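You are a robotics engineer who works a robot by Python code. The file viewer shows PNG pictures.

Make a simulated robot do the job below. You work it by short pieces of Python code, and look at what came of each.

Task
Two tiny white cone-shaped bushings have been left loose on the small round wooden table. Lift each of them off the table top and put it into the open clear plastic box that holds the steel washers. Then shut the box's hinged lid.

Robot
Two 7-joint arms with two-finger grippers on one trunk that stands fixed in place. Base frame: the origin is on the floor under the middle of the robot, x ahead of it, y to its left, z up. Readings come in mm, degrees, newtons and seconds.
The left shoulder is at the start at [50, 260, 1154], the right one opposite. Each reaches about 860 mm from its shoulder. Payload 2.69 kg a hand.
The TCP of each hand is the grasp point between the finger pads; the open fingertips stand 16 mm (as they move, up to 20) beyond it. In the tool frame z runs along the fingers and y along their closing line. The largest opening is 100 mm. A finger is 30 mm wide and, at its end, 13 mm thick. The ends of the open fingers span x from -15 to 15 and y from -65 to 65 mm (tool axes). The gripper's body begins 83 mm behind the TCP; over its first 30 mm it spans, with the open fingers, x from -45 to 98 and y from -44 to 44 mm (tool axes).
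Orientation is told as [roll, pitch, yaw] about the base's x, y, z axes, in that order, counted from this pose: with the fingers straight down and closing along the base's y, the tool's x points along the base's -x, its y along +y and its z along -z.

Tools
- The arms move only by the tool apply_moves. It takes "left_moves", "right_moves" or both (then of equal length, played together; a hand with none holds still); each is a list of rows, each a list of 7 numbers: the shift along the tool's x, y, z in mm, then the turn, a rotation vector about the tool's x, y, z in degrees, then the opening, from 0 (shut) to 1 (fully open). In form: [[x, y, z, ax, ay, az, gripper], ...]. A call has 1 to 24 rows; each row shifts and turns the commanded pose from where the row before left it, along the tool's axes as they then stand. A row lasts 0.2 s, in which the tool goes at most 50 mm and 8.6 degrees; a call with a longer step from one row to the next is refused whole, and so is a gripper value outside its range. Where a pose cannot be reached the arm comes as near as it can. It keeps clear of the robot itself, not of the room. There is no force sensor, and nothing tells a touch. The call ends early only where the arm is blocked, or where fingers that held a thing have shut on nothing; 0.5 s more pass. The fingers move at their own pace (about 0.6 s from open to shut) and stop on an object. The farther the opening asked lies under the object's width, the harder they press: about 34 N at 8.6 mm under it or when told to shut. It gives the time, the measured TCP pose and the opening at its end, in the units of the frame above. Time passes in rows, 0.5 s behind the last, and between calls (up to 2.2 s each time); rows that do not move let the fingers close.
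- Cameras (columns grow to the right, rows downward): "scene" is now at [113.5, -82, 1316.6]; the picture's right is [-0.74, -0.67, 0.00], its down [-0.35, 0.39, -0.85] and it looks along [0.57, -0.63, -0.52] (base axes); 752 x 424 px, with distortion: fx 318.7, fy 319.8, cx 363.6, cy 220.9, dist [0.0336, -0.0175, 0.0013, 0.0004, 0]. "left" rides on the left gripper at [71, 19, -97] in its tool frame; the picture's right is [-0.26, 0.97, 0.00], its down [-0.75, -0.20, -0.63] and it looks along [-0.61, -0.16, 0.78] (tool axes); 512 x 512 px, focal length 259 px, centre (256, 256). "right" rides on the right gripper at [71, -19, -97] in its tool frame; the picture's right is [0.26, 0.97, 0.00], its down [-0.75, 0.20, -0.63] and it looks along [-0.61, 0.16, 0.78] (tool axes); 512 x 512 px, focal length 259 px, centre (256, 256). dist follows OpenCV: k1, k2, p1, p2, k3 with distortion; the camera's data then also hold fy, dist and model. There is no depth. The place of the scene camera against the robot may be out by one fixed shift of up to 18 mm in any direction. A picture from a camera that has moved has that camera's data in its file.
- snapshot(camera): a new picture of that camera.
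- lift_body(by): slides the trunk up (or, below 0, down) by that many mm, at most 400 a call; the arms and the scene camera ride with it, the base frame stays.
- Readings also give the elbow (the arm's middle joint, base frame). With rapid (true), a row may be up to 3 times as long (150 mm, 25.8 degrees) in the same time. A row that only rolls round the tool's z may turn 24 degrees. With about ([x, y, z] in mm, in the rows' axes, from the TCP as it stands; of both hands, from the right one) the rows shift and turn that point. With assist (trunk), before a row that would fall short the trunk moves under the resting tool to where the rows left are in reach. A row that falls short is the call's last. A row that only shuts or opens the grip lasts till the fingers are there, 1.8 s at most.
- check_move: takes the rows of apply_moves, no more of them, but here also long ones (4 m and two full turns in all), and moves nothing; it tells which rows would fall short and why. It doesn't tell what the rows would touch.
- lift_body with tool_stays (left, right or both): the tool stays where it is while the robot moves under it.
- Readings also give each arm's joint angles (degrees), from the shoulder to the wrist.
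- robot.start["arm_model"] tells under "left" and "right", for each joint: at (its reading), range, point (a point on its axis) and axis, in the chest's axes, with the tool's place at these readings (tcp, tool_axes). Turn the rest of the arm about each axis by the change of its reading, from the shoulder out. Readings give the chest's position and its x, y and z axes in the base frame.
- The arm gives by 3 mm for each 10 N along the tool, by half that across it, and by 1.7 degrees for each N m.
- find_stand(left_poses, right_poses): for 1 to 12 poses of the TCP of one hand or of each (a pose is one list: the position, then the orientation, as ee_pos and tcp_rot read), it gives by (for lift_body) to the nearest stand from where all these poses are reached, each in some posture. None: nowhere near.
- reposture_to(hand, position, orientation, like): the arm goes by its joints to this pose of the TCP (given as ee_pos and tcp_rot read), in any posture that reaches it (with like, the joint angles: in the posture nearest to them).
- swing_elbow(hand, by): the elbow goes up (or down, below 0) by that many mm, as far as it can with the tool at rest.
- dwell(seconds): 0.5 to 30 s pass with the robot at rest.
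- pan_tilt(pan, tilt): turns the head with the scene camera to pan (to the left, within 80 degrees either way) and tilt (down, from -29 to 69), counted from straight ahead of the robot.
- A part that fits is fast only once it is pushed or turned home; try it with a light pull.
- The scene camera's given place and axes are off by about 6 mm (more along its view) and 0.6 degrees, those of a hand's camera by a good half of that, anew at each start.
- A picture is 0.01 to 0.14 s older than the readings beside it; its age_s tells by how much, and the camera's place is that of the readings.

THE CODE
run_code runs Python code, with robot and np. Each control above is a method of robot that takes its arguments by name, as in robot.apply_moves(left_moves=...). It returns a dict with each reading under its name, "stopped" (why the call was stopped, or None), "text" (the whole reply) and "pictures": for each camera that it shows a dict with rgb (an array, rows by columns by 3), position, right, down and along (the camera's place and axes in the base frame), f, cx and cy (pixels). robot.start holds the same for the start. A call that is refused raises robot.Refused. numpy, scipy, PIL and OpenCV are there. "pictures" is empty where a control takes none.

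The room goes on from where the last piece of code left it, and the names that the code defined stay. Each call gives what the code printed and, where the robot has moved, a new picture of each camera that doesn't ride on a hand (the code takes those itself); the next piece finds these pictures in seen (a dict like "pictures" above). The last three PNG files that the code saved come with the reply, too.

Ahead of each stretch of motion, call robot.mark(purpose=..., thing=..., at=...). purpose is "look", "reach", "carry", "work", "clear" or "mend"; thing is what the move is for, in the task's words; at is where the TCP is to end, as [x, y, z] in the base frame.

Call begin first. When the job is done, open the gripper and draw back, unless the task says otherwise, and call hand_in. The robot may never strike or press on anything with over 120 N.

Request:
begin()

```text
The code runs in /workdir/runs/start0.
time: 0.0
left_ee_pos: [471.0, -19.5, 1067.7]
left_tcp_rot: [0.0, 0.0, 0.0]
left_gripper_width: 100.0
left_joint angles: [109.5, 7.3, -94.9, 81.5, -70.5, 90.7, -106.6]
left_elbow: [360.9, 284.0, 1262.7]
right_ee_pos: [340.5, -385.1, 1072.7]
right_tcp_rot: [0.0, 0.0, 0.0]
right_gripper_width: 99.9
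right_joint angles: [2.5, 122.9, 4.9, 124.3, 121.7, -77.8, 31.6]
right_elbow: [61.6, -535.4, 1334.7]
trunk travel left (down, up): [-212.0, 111.0]
chest position: [1.0, 0.2, 1154.2]
chest axes: [[1.0, 0.0002, 0.0], [-0.0002, 1.0, 0.0], [0.0, 0.0, 1.0]]
head pan, tilt: [-48.1, 31.5]
at 0 s; pictures: scene
```

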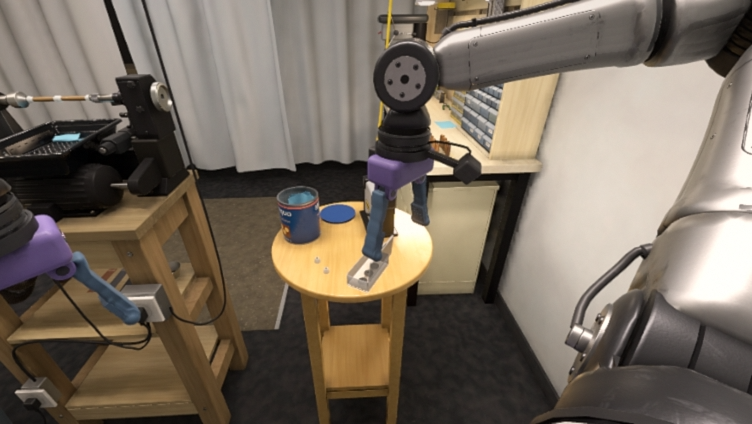

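```python
from PIL import Image
import cv2, json
print(robot.start.keys())
for k,v in robot.start.items():
    if k not in('pictures','text'): print(k, v)
def save(p,name,crop=None,scale=1):
    im=Image.fromarray(p['rgb'])
    if crop: im=im.crop(crop)
    if scale!=1: im=im.resize((int(im.width*scale),int(im.height*scale)),Image.BICUBIC)
    im.save(name)
s=robot.snapshot(camera='scene'); 
ps=s['pictures']['scene']
print({k:v for k,v in ps.items() if k!='rgb'})
r=robot.snapshot(camera='right'); pr=r['pictures']['right']
print({k:v for k,v in pr.items() if k!='rgb'})
save(ps,'s.png',(260,160,450,320),5)
save(pr,'r.png',None,2)
```

```text
dict_keys(['stopped', 'text', 'time', 'left_ee_pos', 'left_tcp_rot', 'left_gripper_width', 'left_joint angles', 'left_elbow', 'right_ee_pos', 'right_tcp_rot', 'right_gripper_width', 'right_joint angles', 'right_elbow', 'trunk travel left (down, up)', 'chest position', 'chest axes', 'head pan, tilt', 'pictures', 'arm_model'])
stopped None
time 0.0
left_ee_pos [471.0, -19.5, 1067.7]
left_tcp_rot [0.0, 0.0, 0.0]
left_gripper_width 100.0
left_joint angles [109.5, 7.3, -94.9, 81.5, -70.5, 90.7, -106.6]
left_elbow [360.9, 284.0, 1262.7]
right_ee_pos [340.5, -385.1, 1072.7]
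right_tcp_rot [0.0, 0.0, 0.0]
right_gripper_width 99.9
right_joint angles [2.5, 122.9, 4.9, 124.3, 121.7, -77.8, 31.6]
right_elbow [61.6, -535.4, 1334.7]
trunk travel left (down, up) [-212.0, 111.0]
chest position [1.0, 0.2, 1154.2]
chest axes [[1.0, 0.0002, 0.0], [-0.0002, 1.0, 0.0], [0.0, 0.0, 1.0]]
head pan, tilt [-48.1, 31.5]
arm_model {'left': {'at': [109.54, 7.31, -94.9, 81.47, -70.53, 90.65, -106.55], 'range': [[-66.0, 170.0], [-23.0, 147.0], [-147.0, 147.0], [2.0, 144.0], [-164.0, 164.0], [-115.0, 115.0], [-172.0, 172.0]], 'point': [[50.0, 191.4, 0.0], [50.0, 260.0, 0.0], [142.5, 272.6, 32.8], [361.4, 282.2, 108.7], [408.7, 189.5, 116.6], [470.7, -19.1, 119.1], [470.7, -19.1, 64.1]], 'axis': [[0.0, -1.0, 0.0], [-0.3345, 0.0, 0.9424], [-0.9348, -0.1272, -0.3318], [0.323, 0.0848, -0.9426], [-0.285, 0.9585, -0.0115], [0.9585, 0.2851, 0.0005], [-0.0005, 0.0, 1.0]], 'slides': [False, False, False, False, False, False, False], 'tcp': [470.8, -19.1, -85.9], 'tool_axes': [[-1.0, -0.0002, -0.0005], [-0.0002, 1.0, 0.0], [0.0005, 0.0, -1.0]]}, 'right': {'at': [2.5, 122.93, 4.93, 124.34, 121.72, -77.81, 31.57], 'range': [[-66.0, 170.0], [-23.0, 147.0], [-147.0, 147.0], [2.0, 144.0], [-164.0, 164.0], [-115.0, 115.0], [-172.0, 172.0]], 'point': [[50.0, -191.4, 0.0], [50.0, -260.0, 0.0], [47.7, -343.1, 53.8], [62.0, -536.0, 181.5], [158.1, -496.9, 170.2], [339.3, -385.5, 124.3], [339.3, -385.5, 69.3]], 'axis': [[0.0, -1.0, 0.0], [-0.9991, 0.0, -0.0436], [-0.0237, -0.8393, 0.5431], [-0.1224, 0.5416, 0.8317], [0.8327, 0.512, -0.211], [0.5238, -0.8519, -0.0003], [0.0, 0.0003, -1.0]], 'slides': [False, False, False, False, False, False, False], 'tcp': [339.3, -385.5, -80.7], 'tool_axes': [[-1.0, -0.0003, 0.0], [-0.0003, 1.0, 0.0003], [0.0, 0.0003, -1.0]]}}
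{'position': array([ 113.5,  -82. , 1316.6]), 'right': array([-0.7444, -0.6677,  0.    ]), 'down': array([-0.3491,  0.3892, -0.8524]), 'along': array([ 0.5692, -0.6346, -0.5229]), 'f': 318.7, 'cx': 363.6, 'cy': 220.9, 'fy': 319.8, 'dist': array([ 0.0336, -0.0175,  0.0013,  0.0004,  0.    ]), 'model': 'radial', 'age_s': 0.041}
{'position': array([ 268.2, -403.3, 1170.7]), 'right': array([-2.585e-01,  9.660e-01,  6.000e-04]), 'down': array([0.75  , 0.2004, 0.6304]), 'along': array([ 0.6088,  0.1634, -0.7763]), 'f': 258.9, 'cx': 256.0, 'cy': 256.0, 'age_s': 0.047}
at 0 s; pictures: s.png, r.png
```

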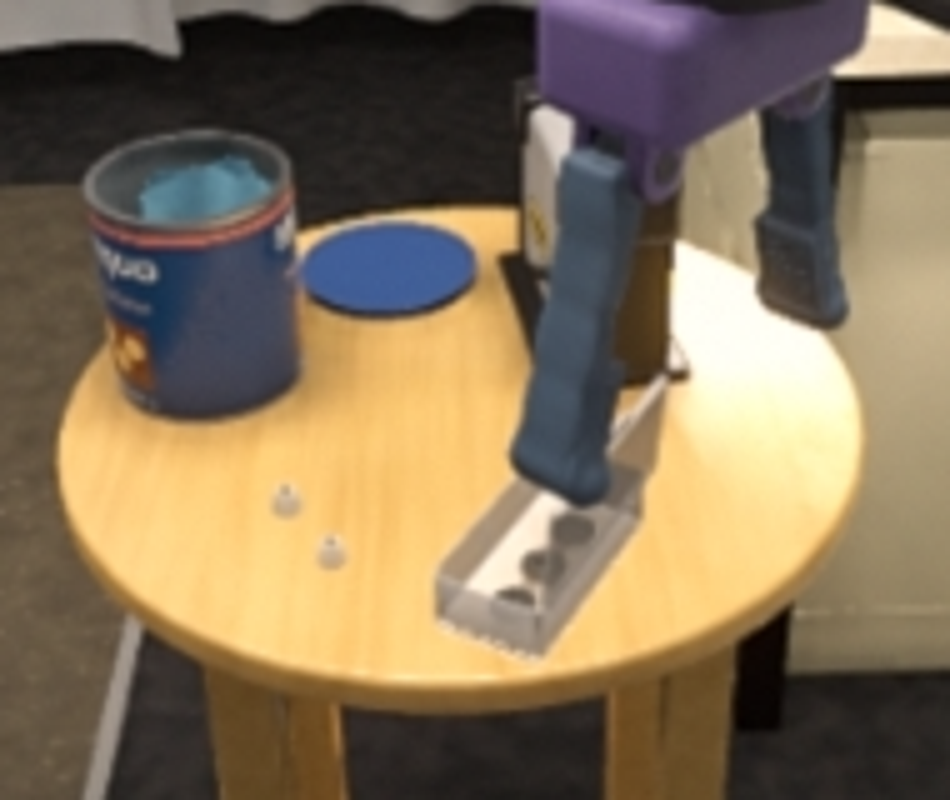

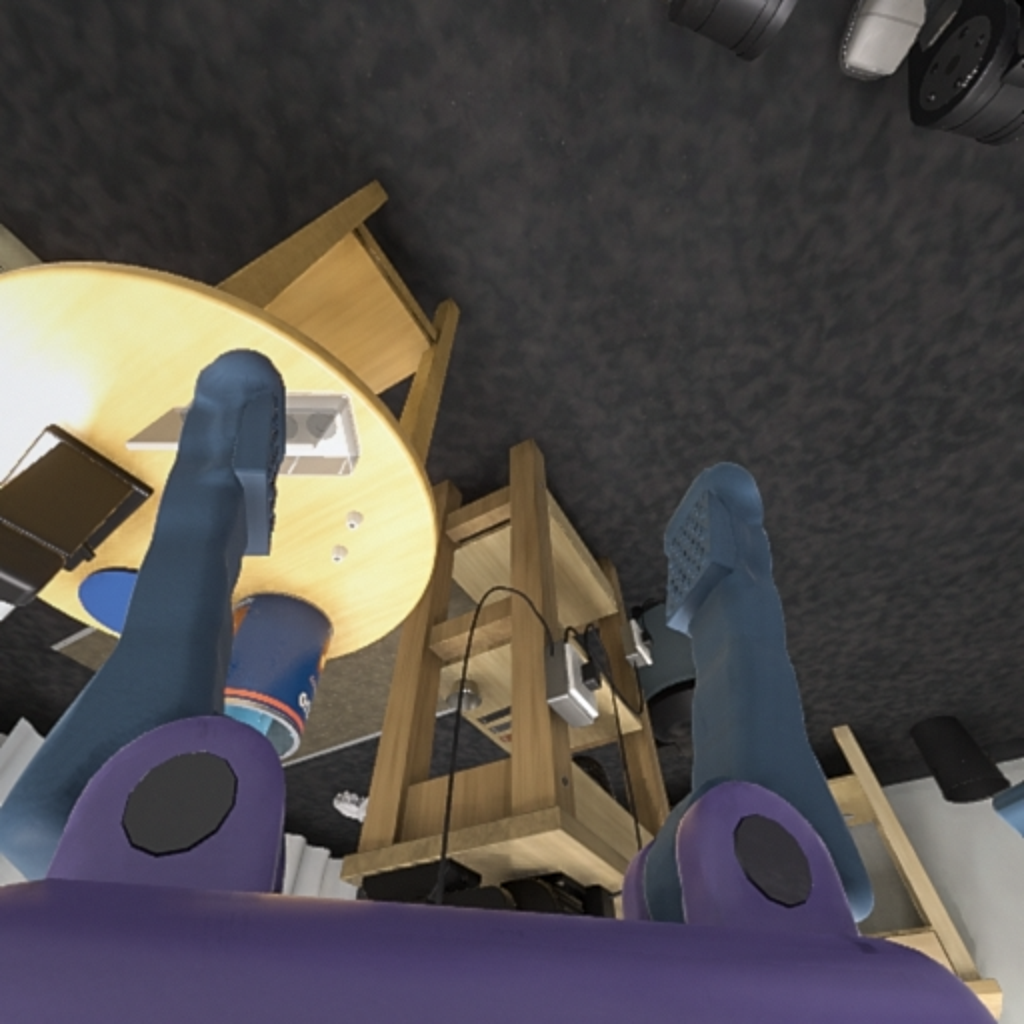

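```python
l=robot.snapshot(camera='left'); pl=l['pictures']['left']
def ray(p,u,v):
    if 'dist' in p:
        K=np.array([[p['f'],0,p['cx']],[0,p['fy'],p['cy']],[0,0,1.]])
        x,y=cv2.undistortPoints(np.array([[[u,v]]],float),K,np.array(p['dist']))[0,0]
    else:
        x,y=(u-p['cx'])/p['f'],(v-p['cy'])/p['f']
    d=p['along']+x*p['right']+y*p['down']
    return np.array(p['position'],float), d/np.linalg.norm(d)
def proj(p,X):
    X=np.atleast_2d(X).astype(float)-p['position']
    c=np.stack([X@p['right'],X@p['down'],X@p['along']],1)
    if 'dist' in p:
        K=np.array([[p['f'],0,p['cx']],[0,p['fy'],p['cy']],[0,0,1.]])
        return cv2.projectPoints(c,np.zeros(3),np.zeros(3),K,np.array(p['dist']))[0][:,0]
    return np.stack([p['cx']+p['f']*c[:,0]/c[:,2],p['cy']+p['f']*c[:,1]/c[:,2]],1)
def tri(*rays):
    A=np.zeros((3,3));b=np.zeros(3)
    for o,d in rays:
        M=np.eye(3)-np.outer(d,d);A+=M;b+=M@o
    X=np.linalg.solve(A,b)
    return X,[round(float(np.linalg.norm(np.cross(X-o,d))),1) for o,d in rays]
def onz(p,u,v,z):
    o,d=ray(p,u,v); return o+d*(z-o[2])/d[2]
np.set_printoptions(precision=1,suppress=True)
S=lambda x,y:(260+x/5-0.5,160+y/5-0.5)
R=lambda x,y:(x/2-0.5,y/2-0.5)
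print(tri(ray(ps,*S(286,500)),ray(pr,*R(339,553))))
print(tri(ray(ps,*S(331,552)),ray(pr,*R(354,520))))
print(tri(ray(ps,*S(437,577)),ray(pr,*R(352,474))))
print(tri(ray(ps,*S(540,655)),ray(pr,*R(349,395))))
print(tri(ray(ps,*S(668,375)),ray(pr,*R(128,445))))
save(pl,'l.png',None,2)
save(pr,'r.png',(40,170,230,300),5)
```

```text
(array([ 624.3, -472.7,  820.7]), [4.4, 4.4])
(array([ 581.5, -462.7,  818.4]), [5.3, 5.3])
(array([ 511.3, -463.4,  843.8]), [6.3, 6.3])
(array([ 460.9, -475.8,  818.4]), [5.6, 5.6])
(array([ 470.2, -574.6,  914.6]), [5.7, 5.7])
at 0 s; pictures: l.png, r.png
```

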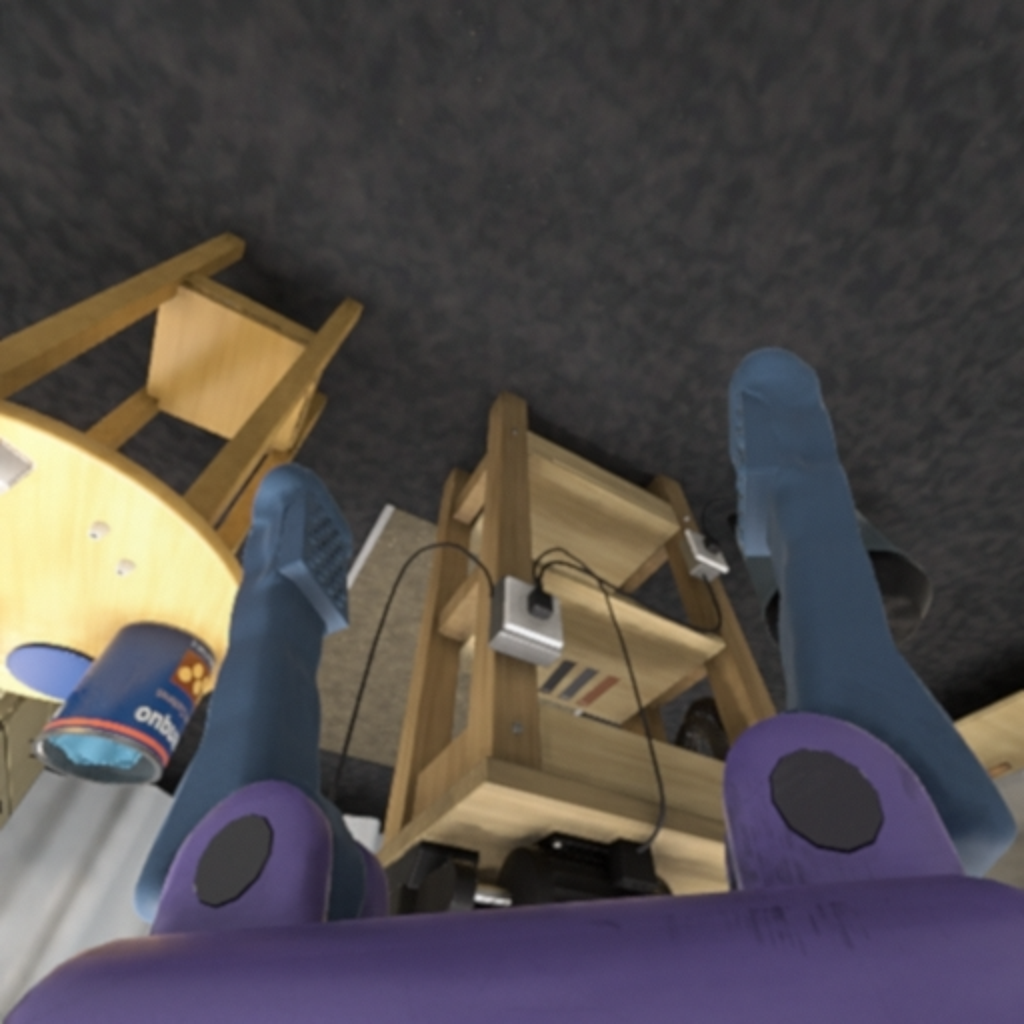

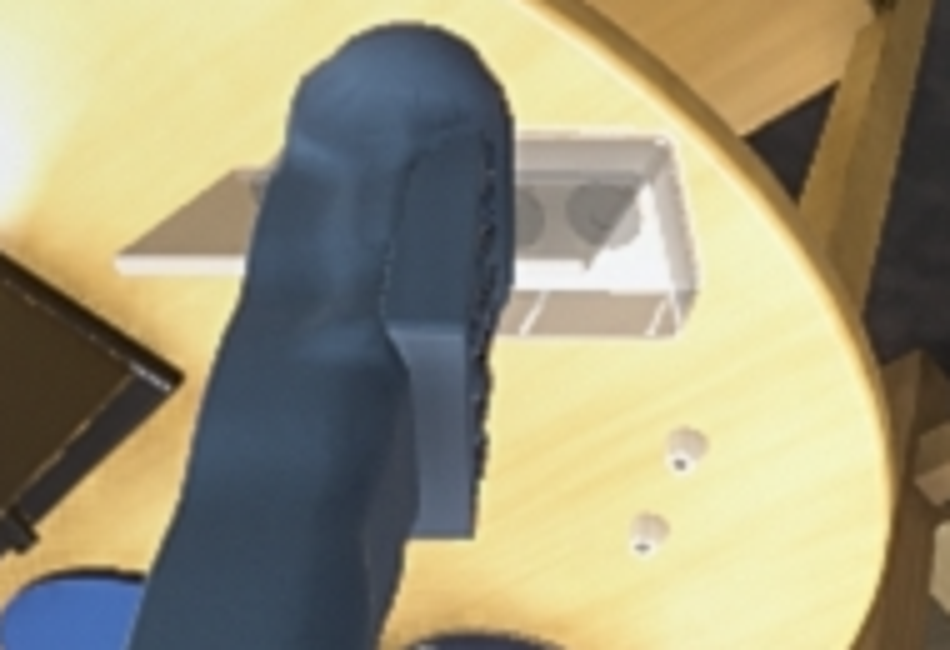

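```python
RC=lambda x,y:(40+x/5-0.5,170+y/5-0.5)
print(tri(ray(pl,*R(126,567)),ray(pr,*RC(648,533))))
print(tri(ray(pl,*R(99,530)),ray(pr,*RC(686,448))))
print(tri(ray(pl,*R(126,567)),ray(ps,*S(286,500))))
print(tri(ray(pl,*R(99,530)),ray(ps,*S(331,552))))
save(pl,'l.png',(0,190,130,400),5)
save(ps,'s.png',(335,215,415,300),12)
def topview(p,z,x0,x1,y0,y1,res=0.5):
    # picture up = +x, picture right = -y
    xs=np.arange(x1,x0,-res); ys=np.arange(y1,y0,-res)
    XX,YY=np.meshgrid(xs,ys,indexing='ij')
    uv=proj(p,np.stack([XX.ravel(),YY.ravel(),np.full(XX.size,z)],1)).reshape(XX.shape+(2,)).astype(np.float32)
    im=cv2.remap(p['rgb'],uv[...,0],uv[...,1],cv2.INTER_CUBIC)
    step=50 if (x1-x0)>200 else 20
    for x in range(int(np.ceil(x0/step)*step),int(x1),step):
        r_=int((x1-x)/res); cv2.line(im,(0,r_),(12,r_),(255,0,0),1); cv2.putText(im,str(x),(14,r_+4),0,0.45,(255,0,0),1)
        for y in range(int(np.ceil(y0/step)*step),int(y1),step):
            c=int((y1-y)/res); cv2.circle(im,(c,r_),1,(255,0,0),-1)
    for y in range(int(np.ceil(y0/step)*step),int(y1),step):
        c=int((y1-y)/res); cv2.putText(im,str(y),(c-20,14),0,0.45,(255,0,0),1)
    return im
Image.fromarray(np.hstack([topview(ps,812,350,850,-850,-350,0.7),topview(pr,812,350,850,-850,-350,0.7)])).save('t.png')
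```

```text
(array([ 661.6, -479.1,  791.1]), [0.1, 0.1])
(array([ 612.2, -467.5,  791.7]), [0.3, 0.3])
(array([ 684. , -520.7,  757.4]), [1.1, 1.1])
(array([ 628.9, -504.9,  760.9]), [1.1, 1.1])
at 0 s; pictures: l.png, s.png, t.png
```

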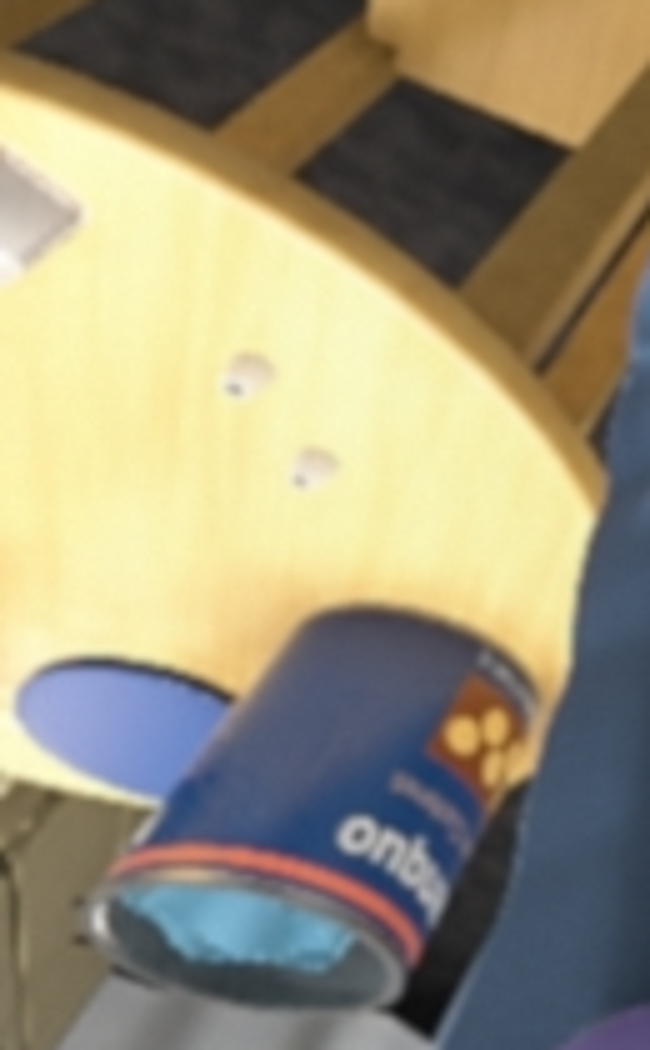

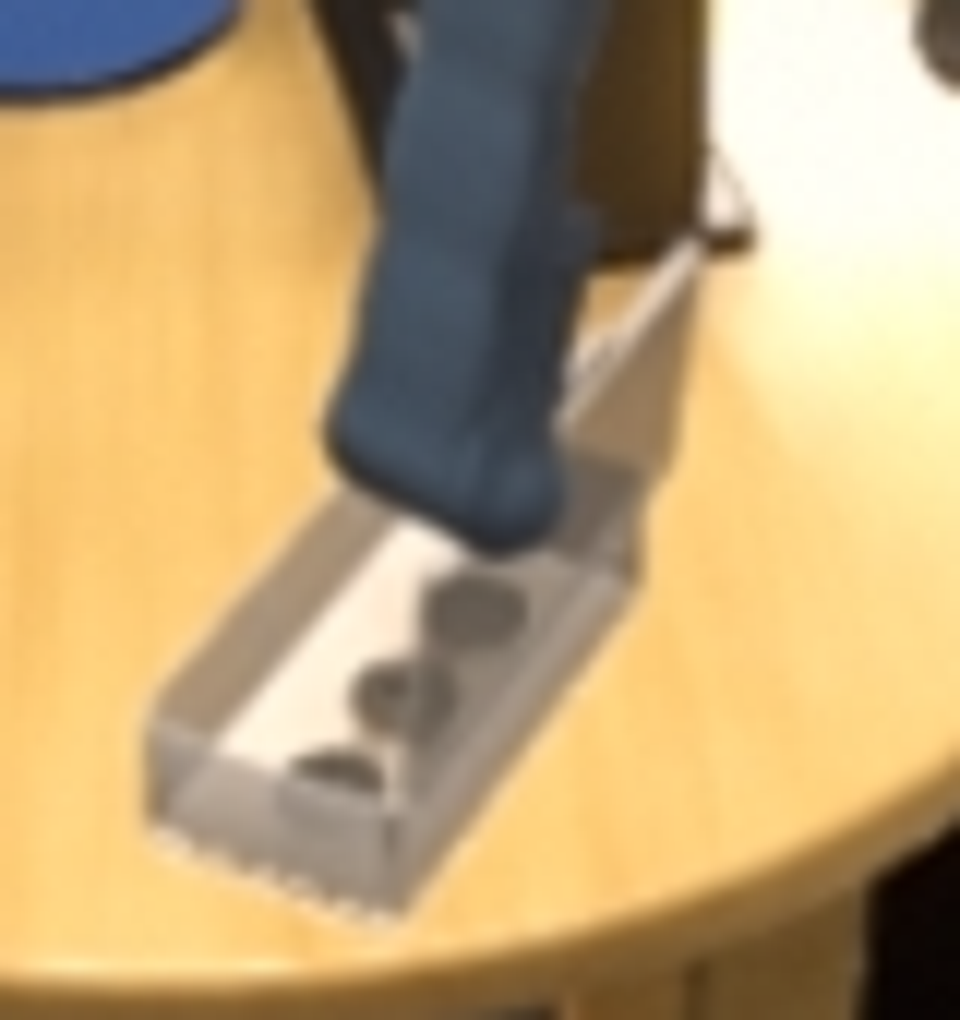

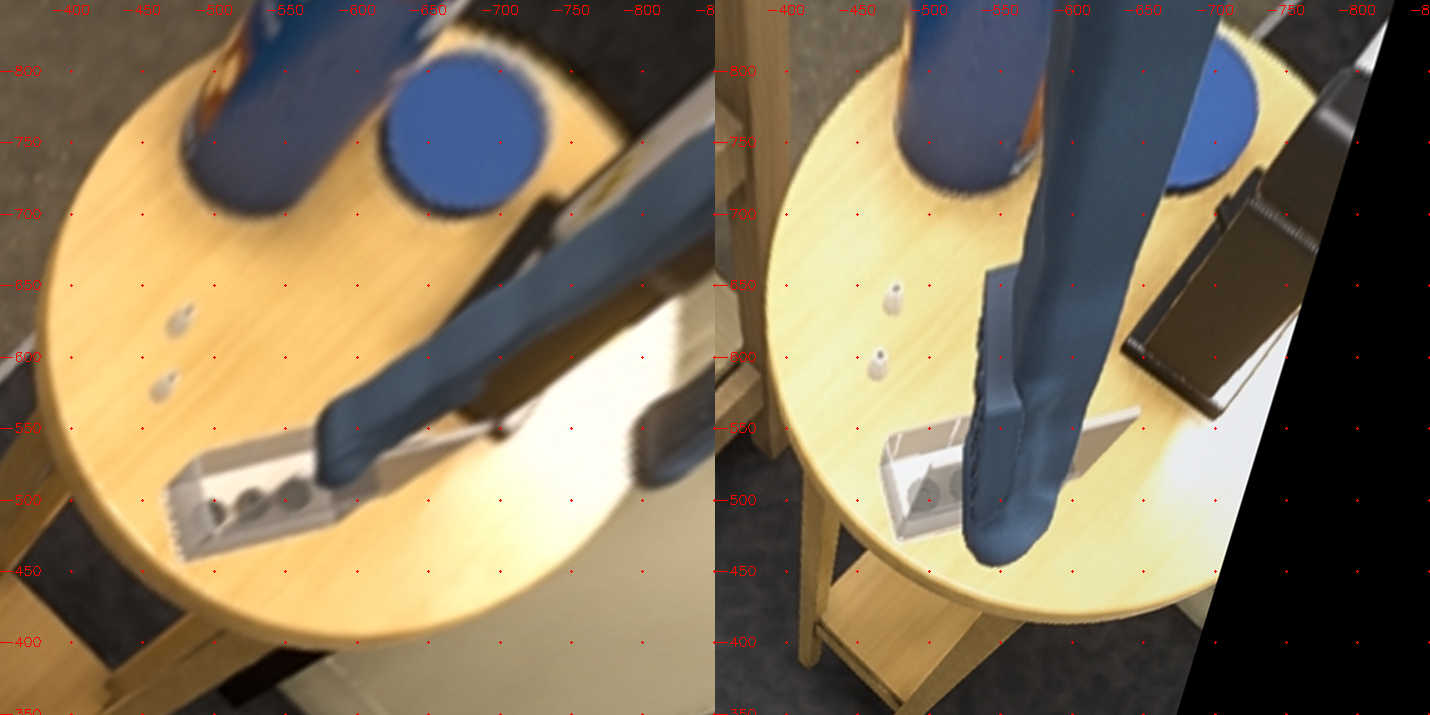

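```python
from scipy.spatial.transform import Rotation as Rot, Slerp
R0=np.diag([-1.,1,-1])
def Rm(rpy): return Rot.from_euler('xyz',rpy,degrees=True).as_matrix()@R0
def rpy_of(M): return Rot.from_matrix(M@R0.T).as_euler('xyz',degrees=True)
for pitch in (0,-5,-10,-15):
    poses=[[612,-467,803,0,pitch,13],[661,-479,803,0,pitch,13],[525,-520,815,0,0,13],[661,-479,880,0,pitch,13]]
    print(pitch, robot.find_stand(right_poses=poses)['text'])
print(Rm([0,-10,13]))
for nm,(u,v),z in [('near right bottom',RC(668,135),785),('far right top',RC(682,335),812),('lid top r',RC(585,265),872),('lid top l',RC(118,265),872),('hinge l',RC(235,170),812),('tin',R(280,594),785)]:
    print(nm,onz(pr,u,v,z))
print(tri(ray(pl,*R(32,465)),ray(pr,*RC(668,135))))
print('bench corner',tri(ray(pl,*R(486,760)),ray(pr,*R(557,808))))
```

```text
0 by: None
-5 by: None
-10 by: None
-15 by: -100.0
[[-1.  -0.2  0.2]
 [-0.2  1.   0. ]
 [-0.2  0.  -1. ]]
near right bottom [ 485.5 -483.7  785. ]
far right top [ 543.5 -468.8  812. ]
lid top r [ 480.9 -484.7  872. ]
lid top l [ 513.3 -605.9  872. ]
hinge l [ 516.4 -605.4  812. ]
tin [ 747.5 -539.8  785. ]
(array([ 525.9, -495.4,  756.4]), [21.4, 21.4])
bench corner (array([ 925.2, -170.7,  902.3]), [1.7, 1.7])
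at 0 s; pictures: scene
```

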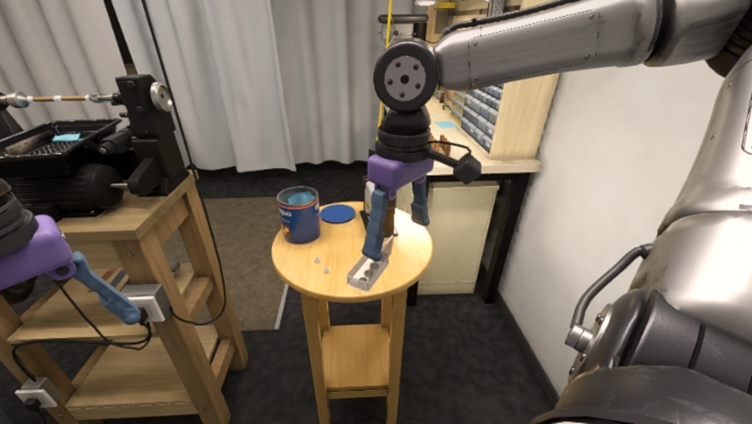

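```python
state=robot.start
def cur(st=None):
    st=st or state
    return np.array(st['right_ee_pos'],float),Rm(st['right_tcp_rot'])
def row(p0,M0,p1,M1,g):
    return list(M0.T@(p1-p0))+list(Rot.from_matrix(M0.T@M1).as_rotvec(degrees=True))+[float(g)]
def chk(poses):
    p,M=cur(); rows=[]
    for q in poses:
        p1=np.array(q[:3],float);M1=Rm(q[3:6]); rows.append(row(p,M,p1,M1,0.4)); p,M=p1,M1
    return robot.check_move(right_moves=[[float(x) for x in r_] for r_ in rows])['text']
for pitch,yaw in ((0,0),(-5,0),(-10,0),(-15,0),(-10,-15),(-15,-15),(-20,0)):
    print(pitch,yaw,chk([[500,-433,960,0,0,5],[612,-467,860,0,0,10],[612,-467,803,0,0,10],[612,-467,860,0,0,10],[525,-520,860,0,0,13],[661,-479,850,0,pitch,yaw],[661,-479,803,0,pitch,yaw]]))
    print('   ',robot.find_stand(right_poses=[[661,-479,803,0,pitch,yaw]])['text'])
print(robot.find_stand(right_poses=[[612,-467,803,0,0,10]])['text'])
```

```text
0 0 right hand would fall short: row 2, 3, 4, 5, 6, 7 (row 2: joint 1, 2 at its end (1 is at the shoulder); short by 30.0 mm and 1.0 degrees; the last pose is in reach with the trunk moved by -100.0 mm; with assist the robot looks for a place from which the rows are in reach)
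    by: None
-5 0 right hand would fall short: row 2, 3, 4, 5, 6, 7 (row 2: joint 1, 2 at its end (1 is at the shoulder); short by 30.0 mm and 1.0 degrees; another posture of the arm reaches the last pose; with assist the robot looks for a place from which the rows are in reach)
    by: None
-10 0 right hand would fall short: row 2, 3, 4, 5, 6, 7 (row 2: joint 1, 2 at its end (1 is at the shoulder); short by 30.0 mm and 1.0 degrees; another posture of the arm reaches the last pose; with assist the robot looks for a place from which the rows are in reach)
    by: -100.0
-15 0 right hand would fall short: row 2, 3, 4, 5, 6, 7 (row 2: joint 1, 2 at its end (1 is at the shoulder); short by 30.0 mm and 1.0 degrees; another posture of the arm reaches the last pose; with assist the robot looks for a place from which the rows are in reach)
    by: -100.0
-10 -15 right hand would fall short: row 2, 3, 4, 5, 6, 7 (row 2: joint 1, 2 at its end (1 is at the shoulder); short by 30.0 mm and 1.0 degrees; another posture of the arm reaches the last pose; with assist the robot looks for a place from which the rows are in reach)
    by: -100.0
-15 -15 right hand would fall short: row 2, 3, 4, 5, 6, 7 (row 2: joint 1, 2 at its end (1 is at the shoulder); short by 30.0 mm and 1.0 degrees; another posture of the arm reaches the last pose; with assist the robot looks for a place from which the rows are in reach)
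    by: -100.0
-20 0 right hand would fall short: row 2, 3, 4, 5, 6, 7 (row 2: joint 1, 2 at its end (1 is at the shoulder); short by 30.0 mm and 1.0 degrees; another posture of the arm reaches the last pose; with assist the robot looks for a place from which the rows are in reach)
    by: -100.0
by: -100.0
at 0 s; pictures: scene
```

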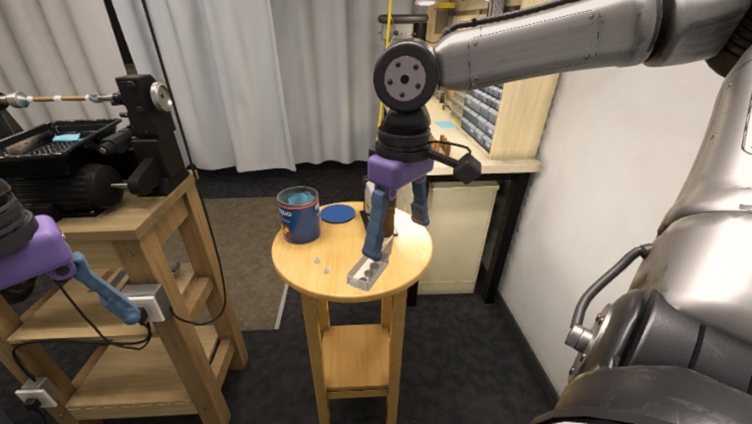

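```python
from scipy.optimize import least_squares
am=robot.start['arm_model']['right']
rng=np.array(am['range'])
def fk(q,chest=np.array([1.0,0.2,1154.2]),pts=False):
    T=np.eye(4); P=[]
    for i in range(7):
        a=np.array(am['axis'][i]);a=a/np.linalg.norm(a);p=np.array(am['point'][i])
        P.append(T[:3,:3]@p+T[:3,3]+chest)
        Ri=Rot.from_rotvec(a*np.radians(q[i]-am['at'][i])).as_matrix()
        Ti=np.eye(4);Ti[:3,:3]=Ri;Ti[:3,3]=p-Ri@p
        T=T@Ti
    pos=T[:3,:3]@np.array(am['tcp'])+T[:3,3]+chest
    M=T[:3,:3]@np.array(am['tool_axes']).T
    return (pos,M,np.array(P)) if pts else (pos,M)
q0=np.array(robot.start['right_joint angles'])
def ik(pose,qs,dz=0,w=0.01):
    ch=np.array([1.0,0.2,1154.2+dz])
    def f(q):
        p,M=fk(q,ch)
        return np.r_[p-pose[:3],3*Rot.from_matrix(M.T@Rm(pose[3:])).as_rotvec(degrees=True),w*(q-qs)]
    s=least_squares(f,np.clip(qs,rng[:,0]+1,rng[:,1]-1),bounds=(rng[:,0],rng[:,1]))
    return s.x,np.linalg.norm(s.fun[:6])
for seed in ([30,60,40,90,100,-70,30],[60,50,60,90,90,-80,60],[90,50,90,80,80,-90,70],[10,70,20,100,100,-50,50]):
    q,e=ik(np.array([490,-435,1000,0,0,5.]),np.array(seed,float))
    print(q,round(e,2),fk(q,pts=True)[2][3])
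    for t in (0.25,0.5,0.75):
        p,M=fk(q0+(q-q0)*t); print('    ',p,rpy_of(M))
    for pose in ([612,-467,803,0,0,10],[661,-479,803,0,-10,0],[525,-520,815,0,0,13]):
        print('  ->',*ik(np.array(pose,float),q,-100))
```

```text
[  59.1   58.8  -37.9   93.3   74.5 -115.    18.9] 0.01 [ 214.9 -535.6 1074.6]
     [ 361.2 -456.  1067.9] [ 3.  -4.8 -4.8]
     [ 388.4 -489.9 1035.5] [ 5.3 -5.1 -5.9]
     [ 433.5 -480.3 1003.8] [ 5.  -2.9 -2.2]
  -> [ 67.4  41.4 -49.   52.9  61.  -99.   -6.9] 0.004484393808816303
  -> [ 69.6  38.1 -47.9  44.5  58.3 -87.6  -1.8] 0.00592780559673095
  -> [  55.5   58.8  -42.    74.5   68.4 -101.5   -6.9] 0.001608916516323633
[  59.1   58.8  -37.9   93.3   74.5 -115.    18.9] 0.01 [ 214.9 -535.6 1074.6]
     [ 361.2 -456.  1067.9] [ 3.  -4.8 -4.8]
     [ 388.4 -489.9 1035.5] [ 5.3 -5.1 -5.9]
     [ 433.5 -480.3 1003.8] [ 5.  -2.9 -2.2]
  -> [ 67.4  41.4 -49.   52.9  61.  -99.   -6.9] 0.004484412177278157
  -> [ 69.6  38.1 -47.9  44.5  58.3 -87.6  -1.8] 0.005927825466620514
  -> [  55.5   58.8  -42.    74.5   68.4 -101.5   -6.9] 0.0016089350417098323
[128.6 -11.6 133.5  93.3  48.2  61.3 119.7] 0.01 [ 314.2 -207.5 1347.1]
     [ 321.6 -370.9 1520.3] [123.6 -51.8 -87.6]
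     [-126.  -680.5 1468.5] [-143.3   13.3  -87.1]
     [  93.6 -790.5  975.3] [-49.1  13.1 -31.9]
  -> [104.5   2.2 134.8  52.9  47.8  66.5 130.1] 0.004368383237250399
  -> [101.6   5.9 135.5  44.5  52.8  61.2 140.1] 0.006152903624301166
  -> [114.5   4.2 134.9  74.4  47.3  58.1 111.4] 0.001221749641408438
[-41.3 125.   29.5  93.3 115.8 -72.8  15.2] 0.0 [ 194.3 -524.3 1291.1]
     [ 381.8 -398.2 1065.3] [-0.2 -0.2  1.3]
     [ 421.4 -410.3 1050.6] [-0.3 -0.3  2.7]
     [ 457.9 -422.3 1028.8] [-0.2 -0.2  4. ]
  -> [-66.  147.   19.1  57.6 144.4 -59.2 -14. ] 7.42236135649502
  -> [-66.  147.   17.2  57.  147.5 -46.5  -6.4] 18.601890759892733
  -> [-58.8 124.8  31.7  74.5 117.3 -66.   -8.6] 0.0023847437260463076
at 0 s; pictures: none, as the robot has not moved
```

```python
for seed in ([80,50,-60,90,85,-100,20],[95,50,-80,90,90,-95,20],[110,50,-100,90,100,-85,20]):
    q,e=ik(np.array([480,-435,1060,0,0,5.]),np.array(seed,float))
    print(q,round(e,2),fk(q,pts=True)[2][3])
    for t in (0.25,0.5,0.75):
        p,M=fk(q0+(q-q0)*t); print('    ',p,rpy_of(M))
    for pose in ([612,-467,803,0,0,10],[661,-479,803,0,-10,0],[525,-520,815,0,0,13],[450,-540,900,0,0,13]):
        print('  ->',*ik(np.array(pose,float),q,-100))
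# staying in present branch with a lower trunk
for dz in (-150,-180,-205):
    print(dz)
    for pose in ([612,-467,803,0,0,10],[661,-479,803,0,-10,0],[525,-520,815,0,0,13],[450,-540,900,0,0,13],[490,-435,960,0,0,5]):
        print('  ->',*ik(np.array(pose,float),np.array([-41,125,29,93,115,-72,15.]),dz))
```

```text
[  81.8   64.7  -59.9   93.    87.5 -112.8   21.9] 0.0 [ 207.5 -550.7 1141.8]
     [ 352.2 -457.1 1073.6] [ 5.4 -4.2 -7.8]
     [ 377.1 -484.  1048.3] [ 9.7 -3.8 -8.6]
     [ 424.5 -469.8 1034.3] [ 8.8 -1.9 -3. ]
  -> [ 75.6  44.9 -68.8  52.9  75.3 -92.4  -4.2] 0.004066121062918564
  -> [ 76.4  41.4 -67.7  44.5  73.3 -81.8   0.8] 0.005327808860373126
  -> [ 69.9  63.8 -66.   74.5  80.  -93.1  -4.5] 0.0015761820915902317
  -> [  74.6   77.6  -62.9   89.4   86.5 -102.    -2.3] 0.0012362269826116015
[  96.9   66.9  -80.1   93.    93.7 -106.    21.8] 0.0 [ 196.8 -555.7 1175.3]
     [ 348.5 -458.5 1068.9] [ 7.5 -3.9 -9.6]
     [ 374.9 -478.1 1038.2] [ 13.3  -3.  -10. ]
     [ 425.4 -458.7 1025.8] [11.8 -1.3 -3. ]
  -> [ 83.3  46.2 -85.7  52.9  86.6 -86.8  -3.4] 0.004027546101279884
  -> [ 82.8  42.6 -84.2  44.5  85.3 -76.8   1.8] 0.00520567999664968
  -> [ 83.3  65.2 -86.2  74.4  87.9 -87.   -3.8] 0.0016430943311499346
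  -> [ 91.7  78.7 -83.5  89.4  90.3 -98.2  -2.2] 0.0011035734183747737
[ 114.1   66.8 -102.5   93.    99.9  -99.2   21. ] 0.0 [ 187.8 -555.4 1210.6]
     [ 345.5 -458.2 1062. ] [ 10.4  -3.5 -11.3]
     [ 376.  -465.6 1025. ] [ 18.   -2.  -10.6]
     [ 429.7 -439.3 1015.4] [15.3 -0.7 -1.9]
  -> [  91.8   45.6 -104.1   52.9   98.9  -80.6   -3.7] 0.004268483043648203
  -> [  89.9   42.3 -102.2   44.5   98.5  -71.4    1.6] 0.005430525598147707
  -> [  97.9   64.5 -107.9   74.4   96.2  -80.6   -4.1] 0.001795704692993243
  -> [ 110.6   78.4 -105.9   89.4   94.   -94.4   -2.4] 0.0010223882918725103
-150
  -> [-66.  143.2  32.4  53.7 132.7 -71.1 -10.6] 0.007892194690917384
  -> [-66.  147.   23.4  49.5 144.  -58.4  -6.7] 5.219319296407627
  -> [-52.5 124.7  31.5  74.7 117.8 -72.   -8.7] 0.0023076086326638896
  -> [-27.7 112.9  25.2  87.3 110.4 -86.7  -6. ] 0.0011692805880827214
  -> [-32.4 128.2  32.8  87.  121.8 -86.4  12. ] 0.0007789604486616638
-180
  -> [-65.4 140.9  39.8  53.3 126.3 -76.6  -8.7] 0.005414759716135576
  -> [-66.  147.   28.   45.2 141.  -65.1  -6.7] 0.014403359506074296
  -> [-49.3 125.   31.8  74.2 118.3 -75.6  -9. ] 0.002323439455437871
  -> [-25.8 114.4  26.3  85.4 111.9 -90.2  -6.7] 0.001186677500769887
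  -> [-30.9 129.7  33.9  84.  123.4 -90.   10.9] 0.0010452421922859073
-205
  -> [-63.2 141.3  40.   52.4 126.6 -79.4  -9.1] 0.0055854942508490905
  -> [-66.  144.7  37.   44.2 132.3 -70.1  -4.4] 0.00899269785292421
  -> [-47.  125.5  32.1  73.3 118.8 -78.7  -9.4] 0.0023871127028245683
  -> [-24.6 115.9  27.4  83.4 113.2 -93.   -7.4] 0.0012429256638774684
  -> [-29.9 131.1  34.9  81.2 124.7 -93.    9.9] 0.0013002576001031625
at 0 s; pictures: none, as the robot has not moved
```

```python
w1,w2=onz(ps,500,295,0),onz(ps,555,405,0); print('wall',w1,w2)
n=np.cross(w2-w1,[0,0,1]);n/=np.linalg.norm(n); dw=abs((np.array([50,-590,0])-w1)@n); print('elbow-wall',dw)
assert dw>150
robot.mark(purpose='reach',thing='first white bushing',at=[480,-435,960])
state=robot.reposture_to(hand='right',position=[480,-435,1060],orientation=[0,0,5],like=[97,67,-80,93,94,-106,22])
print(state['text'])
def snap(c='right'): return robot.snapshot(camera=c)['pictures'][c]
pA=snap(); sA=snap('scene')
state=robot.lift_body(by=-100)
print(state['text'])
pB=snap(); sB=snap('scene'); lB=snap('left')
save(pA,'a.png',None,2);save(pB,'b.png',None,2)
```

```text
wall [  430.4 -1600.3     0. ] [   24.7 -1141.7     0. ]
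elbow-wall 384.51288780303435
time: 3.7
left_ee_pos: [471.0, -19.6, 1067.9]
left_tcp_rot: [0.0, 0.0, 0.0]
left_gripper_width: 100.0
left_joint angles: [110.1, 7.3, -95.5, 81.4, -69.9, 90.3, -106.7]
left_elbow: [357.8, 283.8, 1263.3]
right_ee_pos: [479.4, -436.2, 1060.9]
right_tcp_rot: [0.1, 0.2, 4.9]
right_gripper_width: 99.9
right_joint angles: [94.2, 66.4, -76.5, 92.5, 92.7, -107.5, 21.9]
right_elbow: [200.1, -554.5, 1170.0]
trunk travel left (down, up): [-212.0, 111.0]
chest position: [-0.0, -0.7, 1154.0]
chest axes: [[1.0, 0.0, 0.0001], [0.0, 1.0, 0.0001], [-0.0001, -0.0001, 1.0]]
head pan, tilt: [-48.1, 31.5]
time: 5.5
left_ee_pos: [469.6, -19.3, 968.5]
left_tcp_rot: [0.0, 0.0, 0.0]
left_gripper_width: 100.0
left_joint angles: [109.5, 7.4, -94.9, 81.6, -70.6, 90.7, -106.5]
left_elbow: [359.9, 284.9, 1162.7]
right_ee_pos: [479.8, -433.7, 959.9]
right_tcp_rot: [0.1, 0.1, 4.9]
right_gripper_width: 99.9
right_joint angles: [93.9, 66.4, -76.3, 92.7, 92.6, -107.3, 22.0]
right_elbow: [199.5, -553.4, 1070.6]
trunk travel left (down, up): [-112.0, 211.0]
chest position: [-1.1, -0.7, 1055.7]
chest axes: [[1.0, 0.0, 0.0002], [0.0, 1.0, -0.0001], [-0.0002, 0.0001, 1.0]]
head pan, tilt: [-48.1, 31.5]
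at 5 s; pictures: scene, a.png, b.png
```

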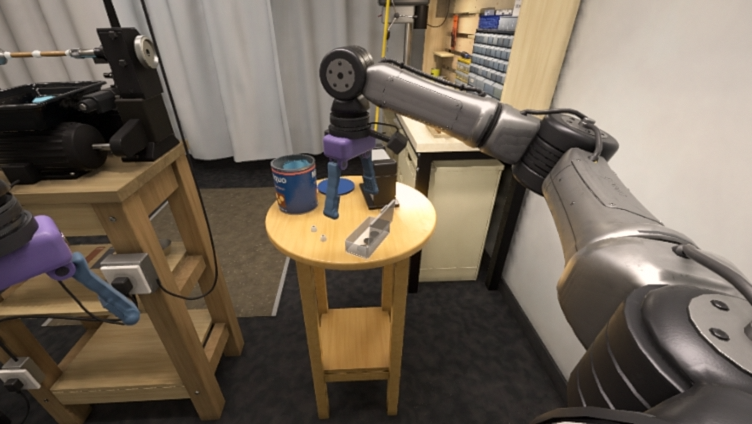

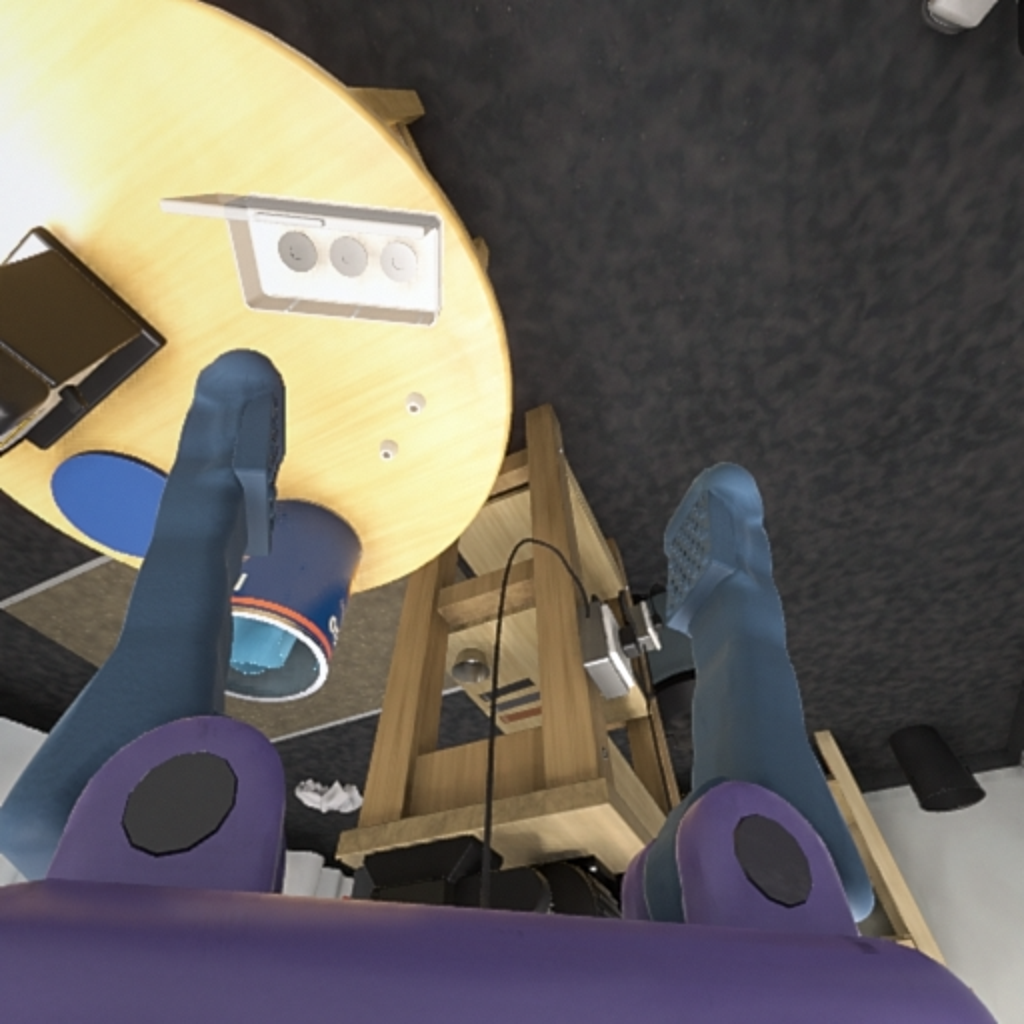

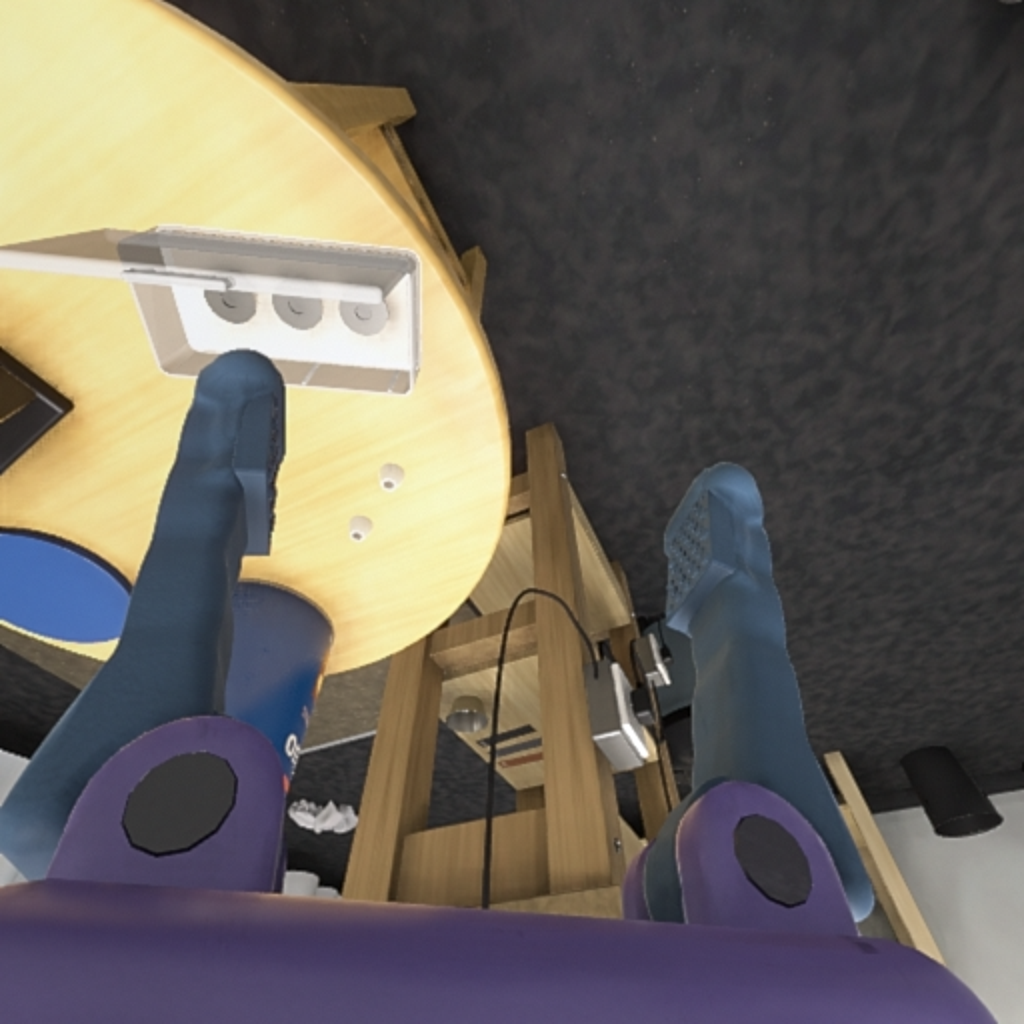

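```python
def zoom(p,name,crop,sc,gamma=1.0):
    a=p['rgb'].astype(float)/255
    im=Image.fromarray((255*a**gamma).astype(np.uint8)).crop(crop)
    im=im.resize((im.width*sc,im.height*sc),Image.BICUBIC)
    if name: im.save(name)
    return im
def Z(crop,sc): return lambda x,y:(crop[0]+x/sc-0.5,crop[1]+y/sc-0.5)
cA=(70,85,240,240); cB=(0,100,225,280); cS=(300,180,410,270)
zoom(pA,'a.png',cA,6,2.2);zoom(pB,'b.png',cB,5,2.2);zoom(sB,'s.png',cS,9)
```

```text
at 5 s; pictures: a.png, b.png, s.png
```

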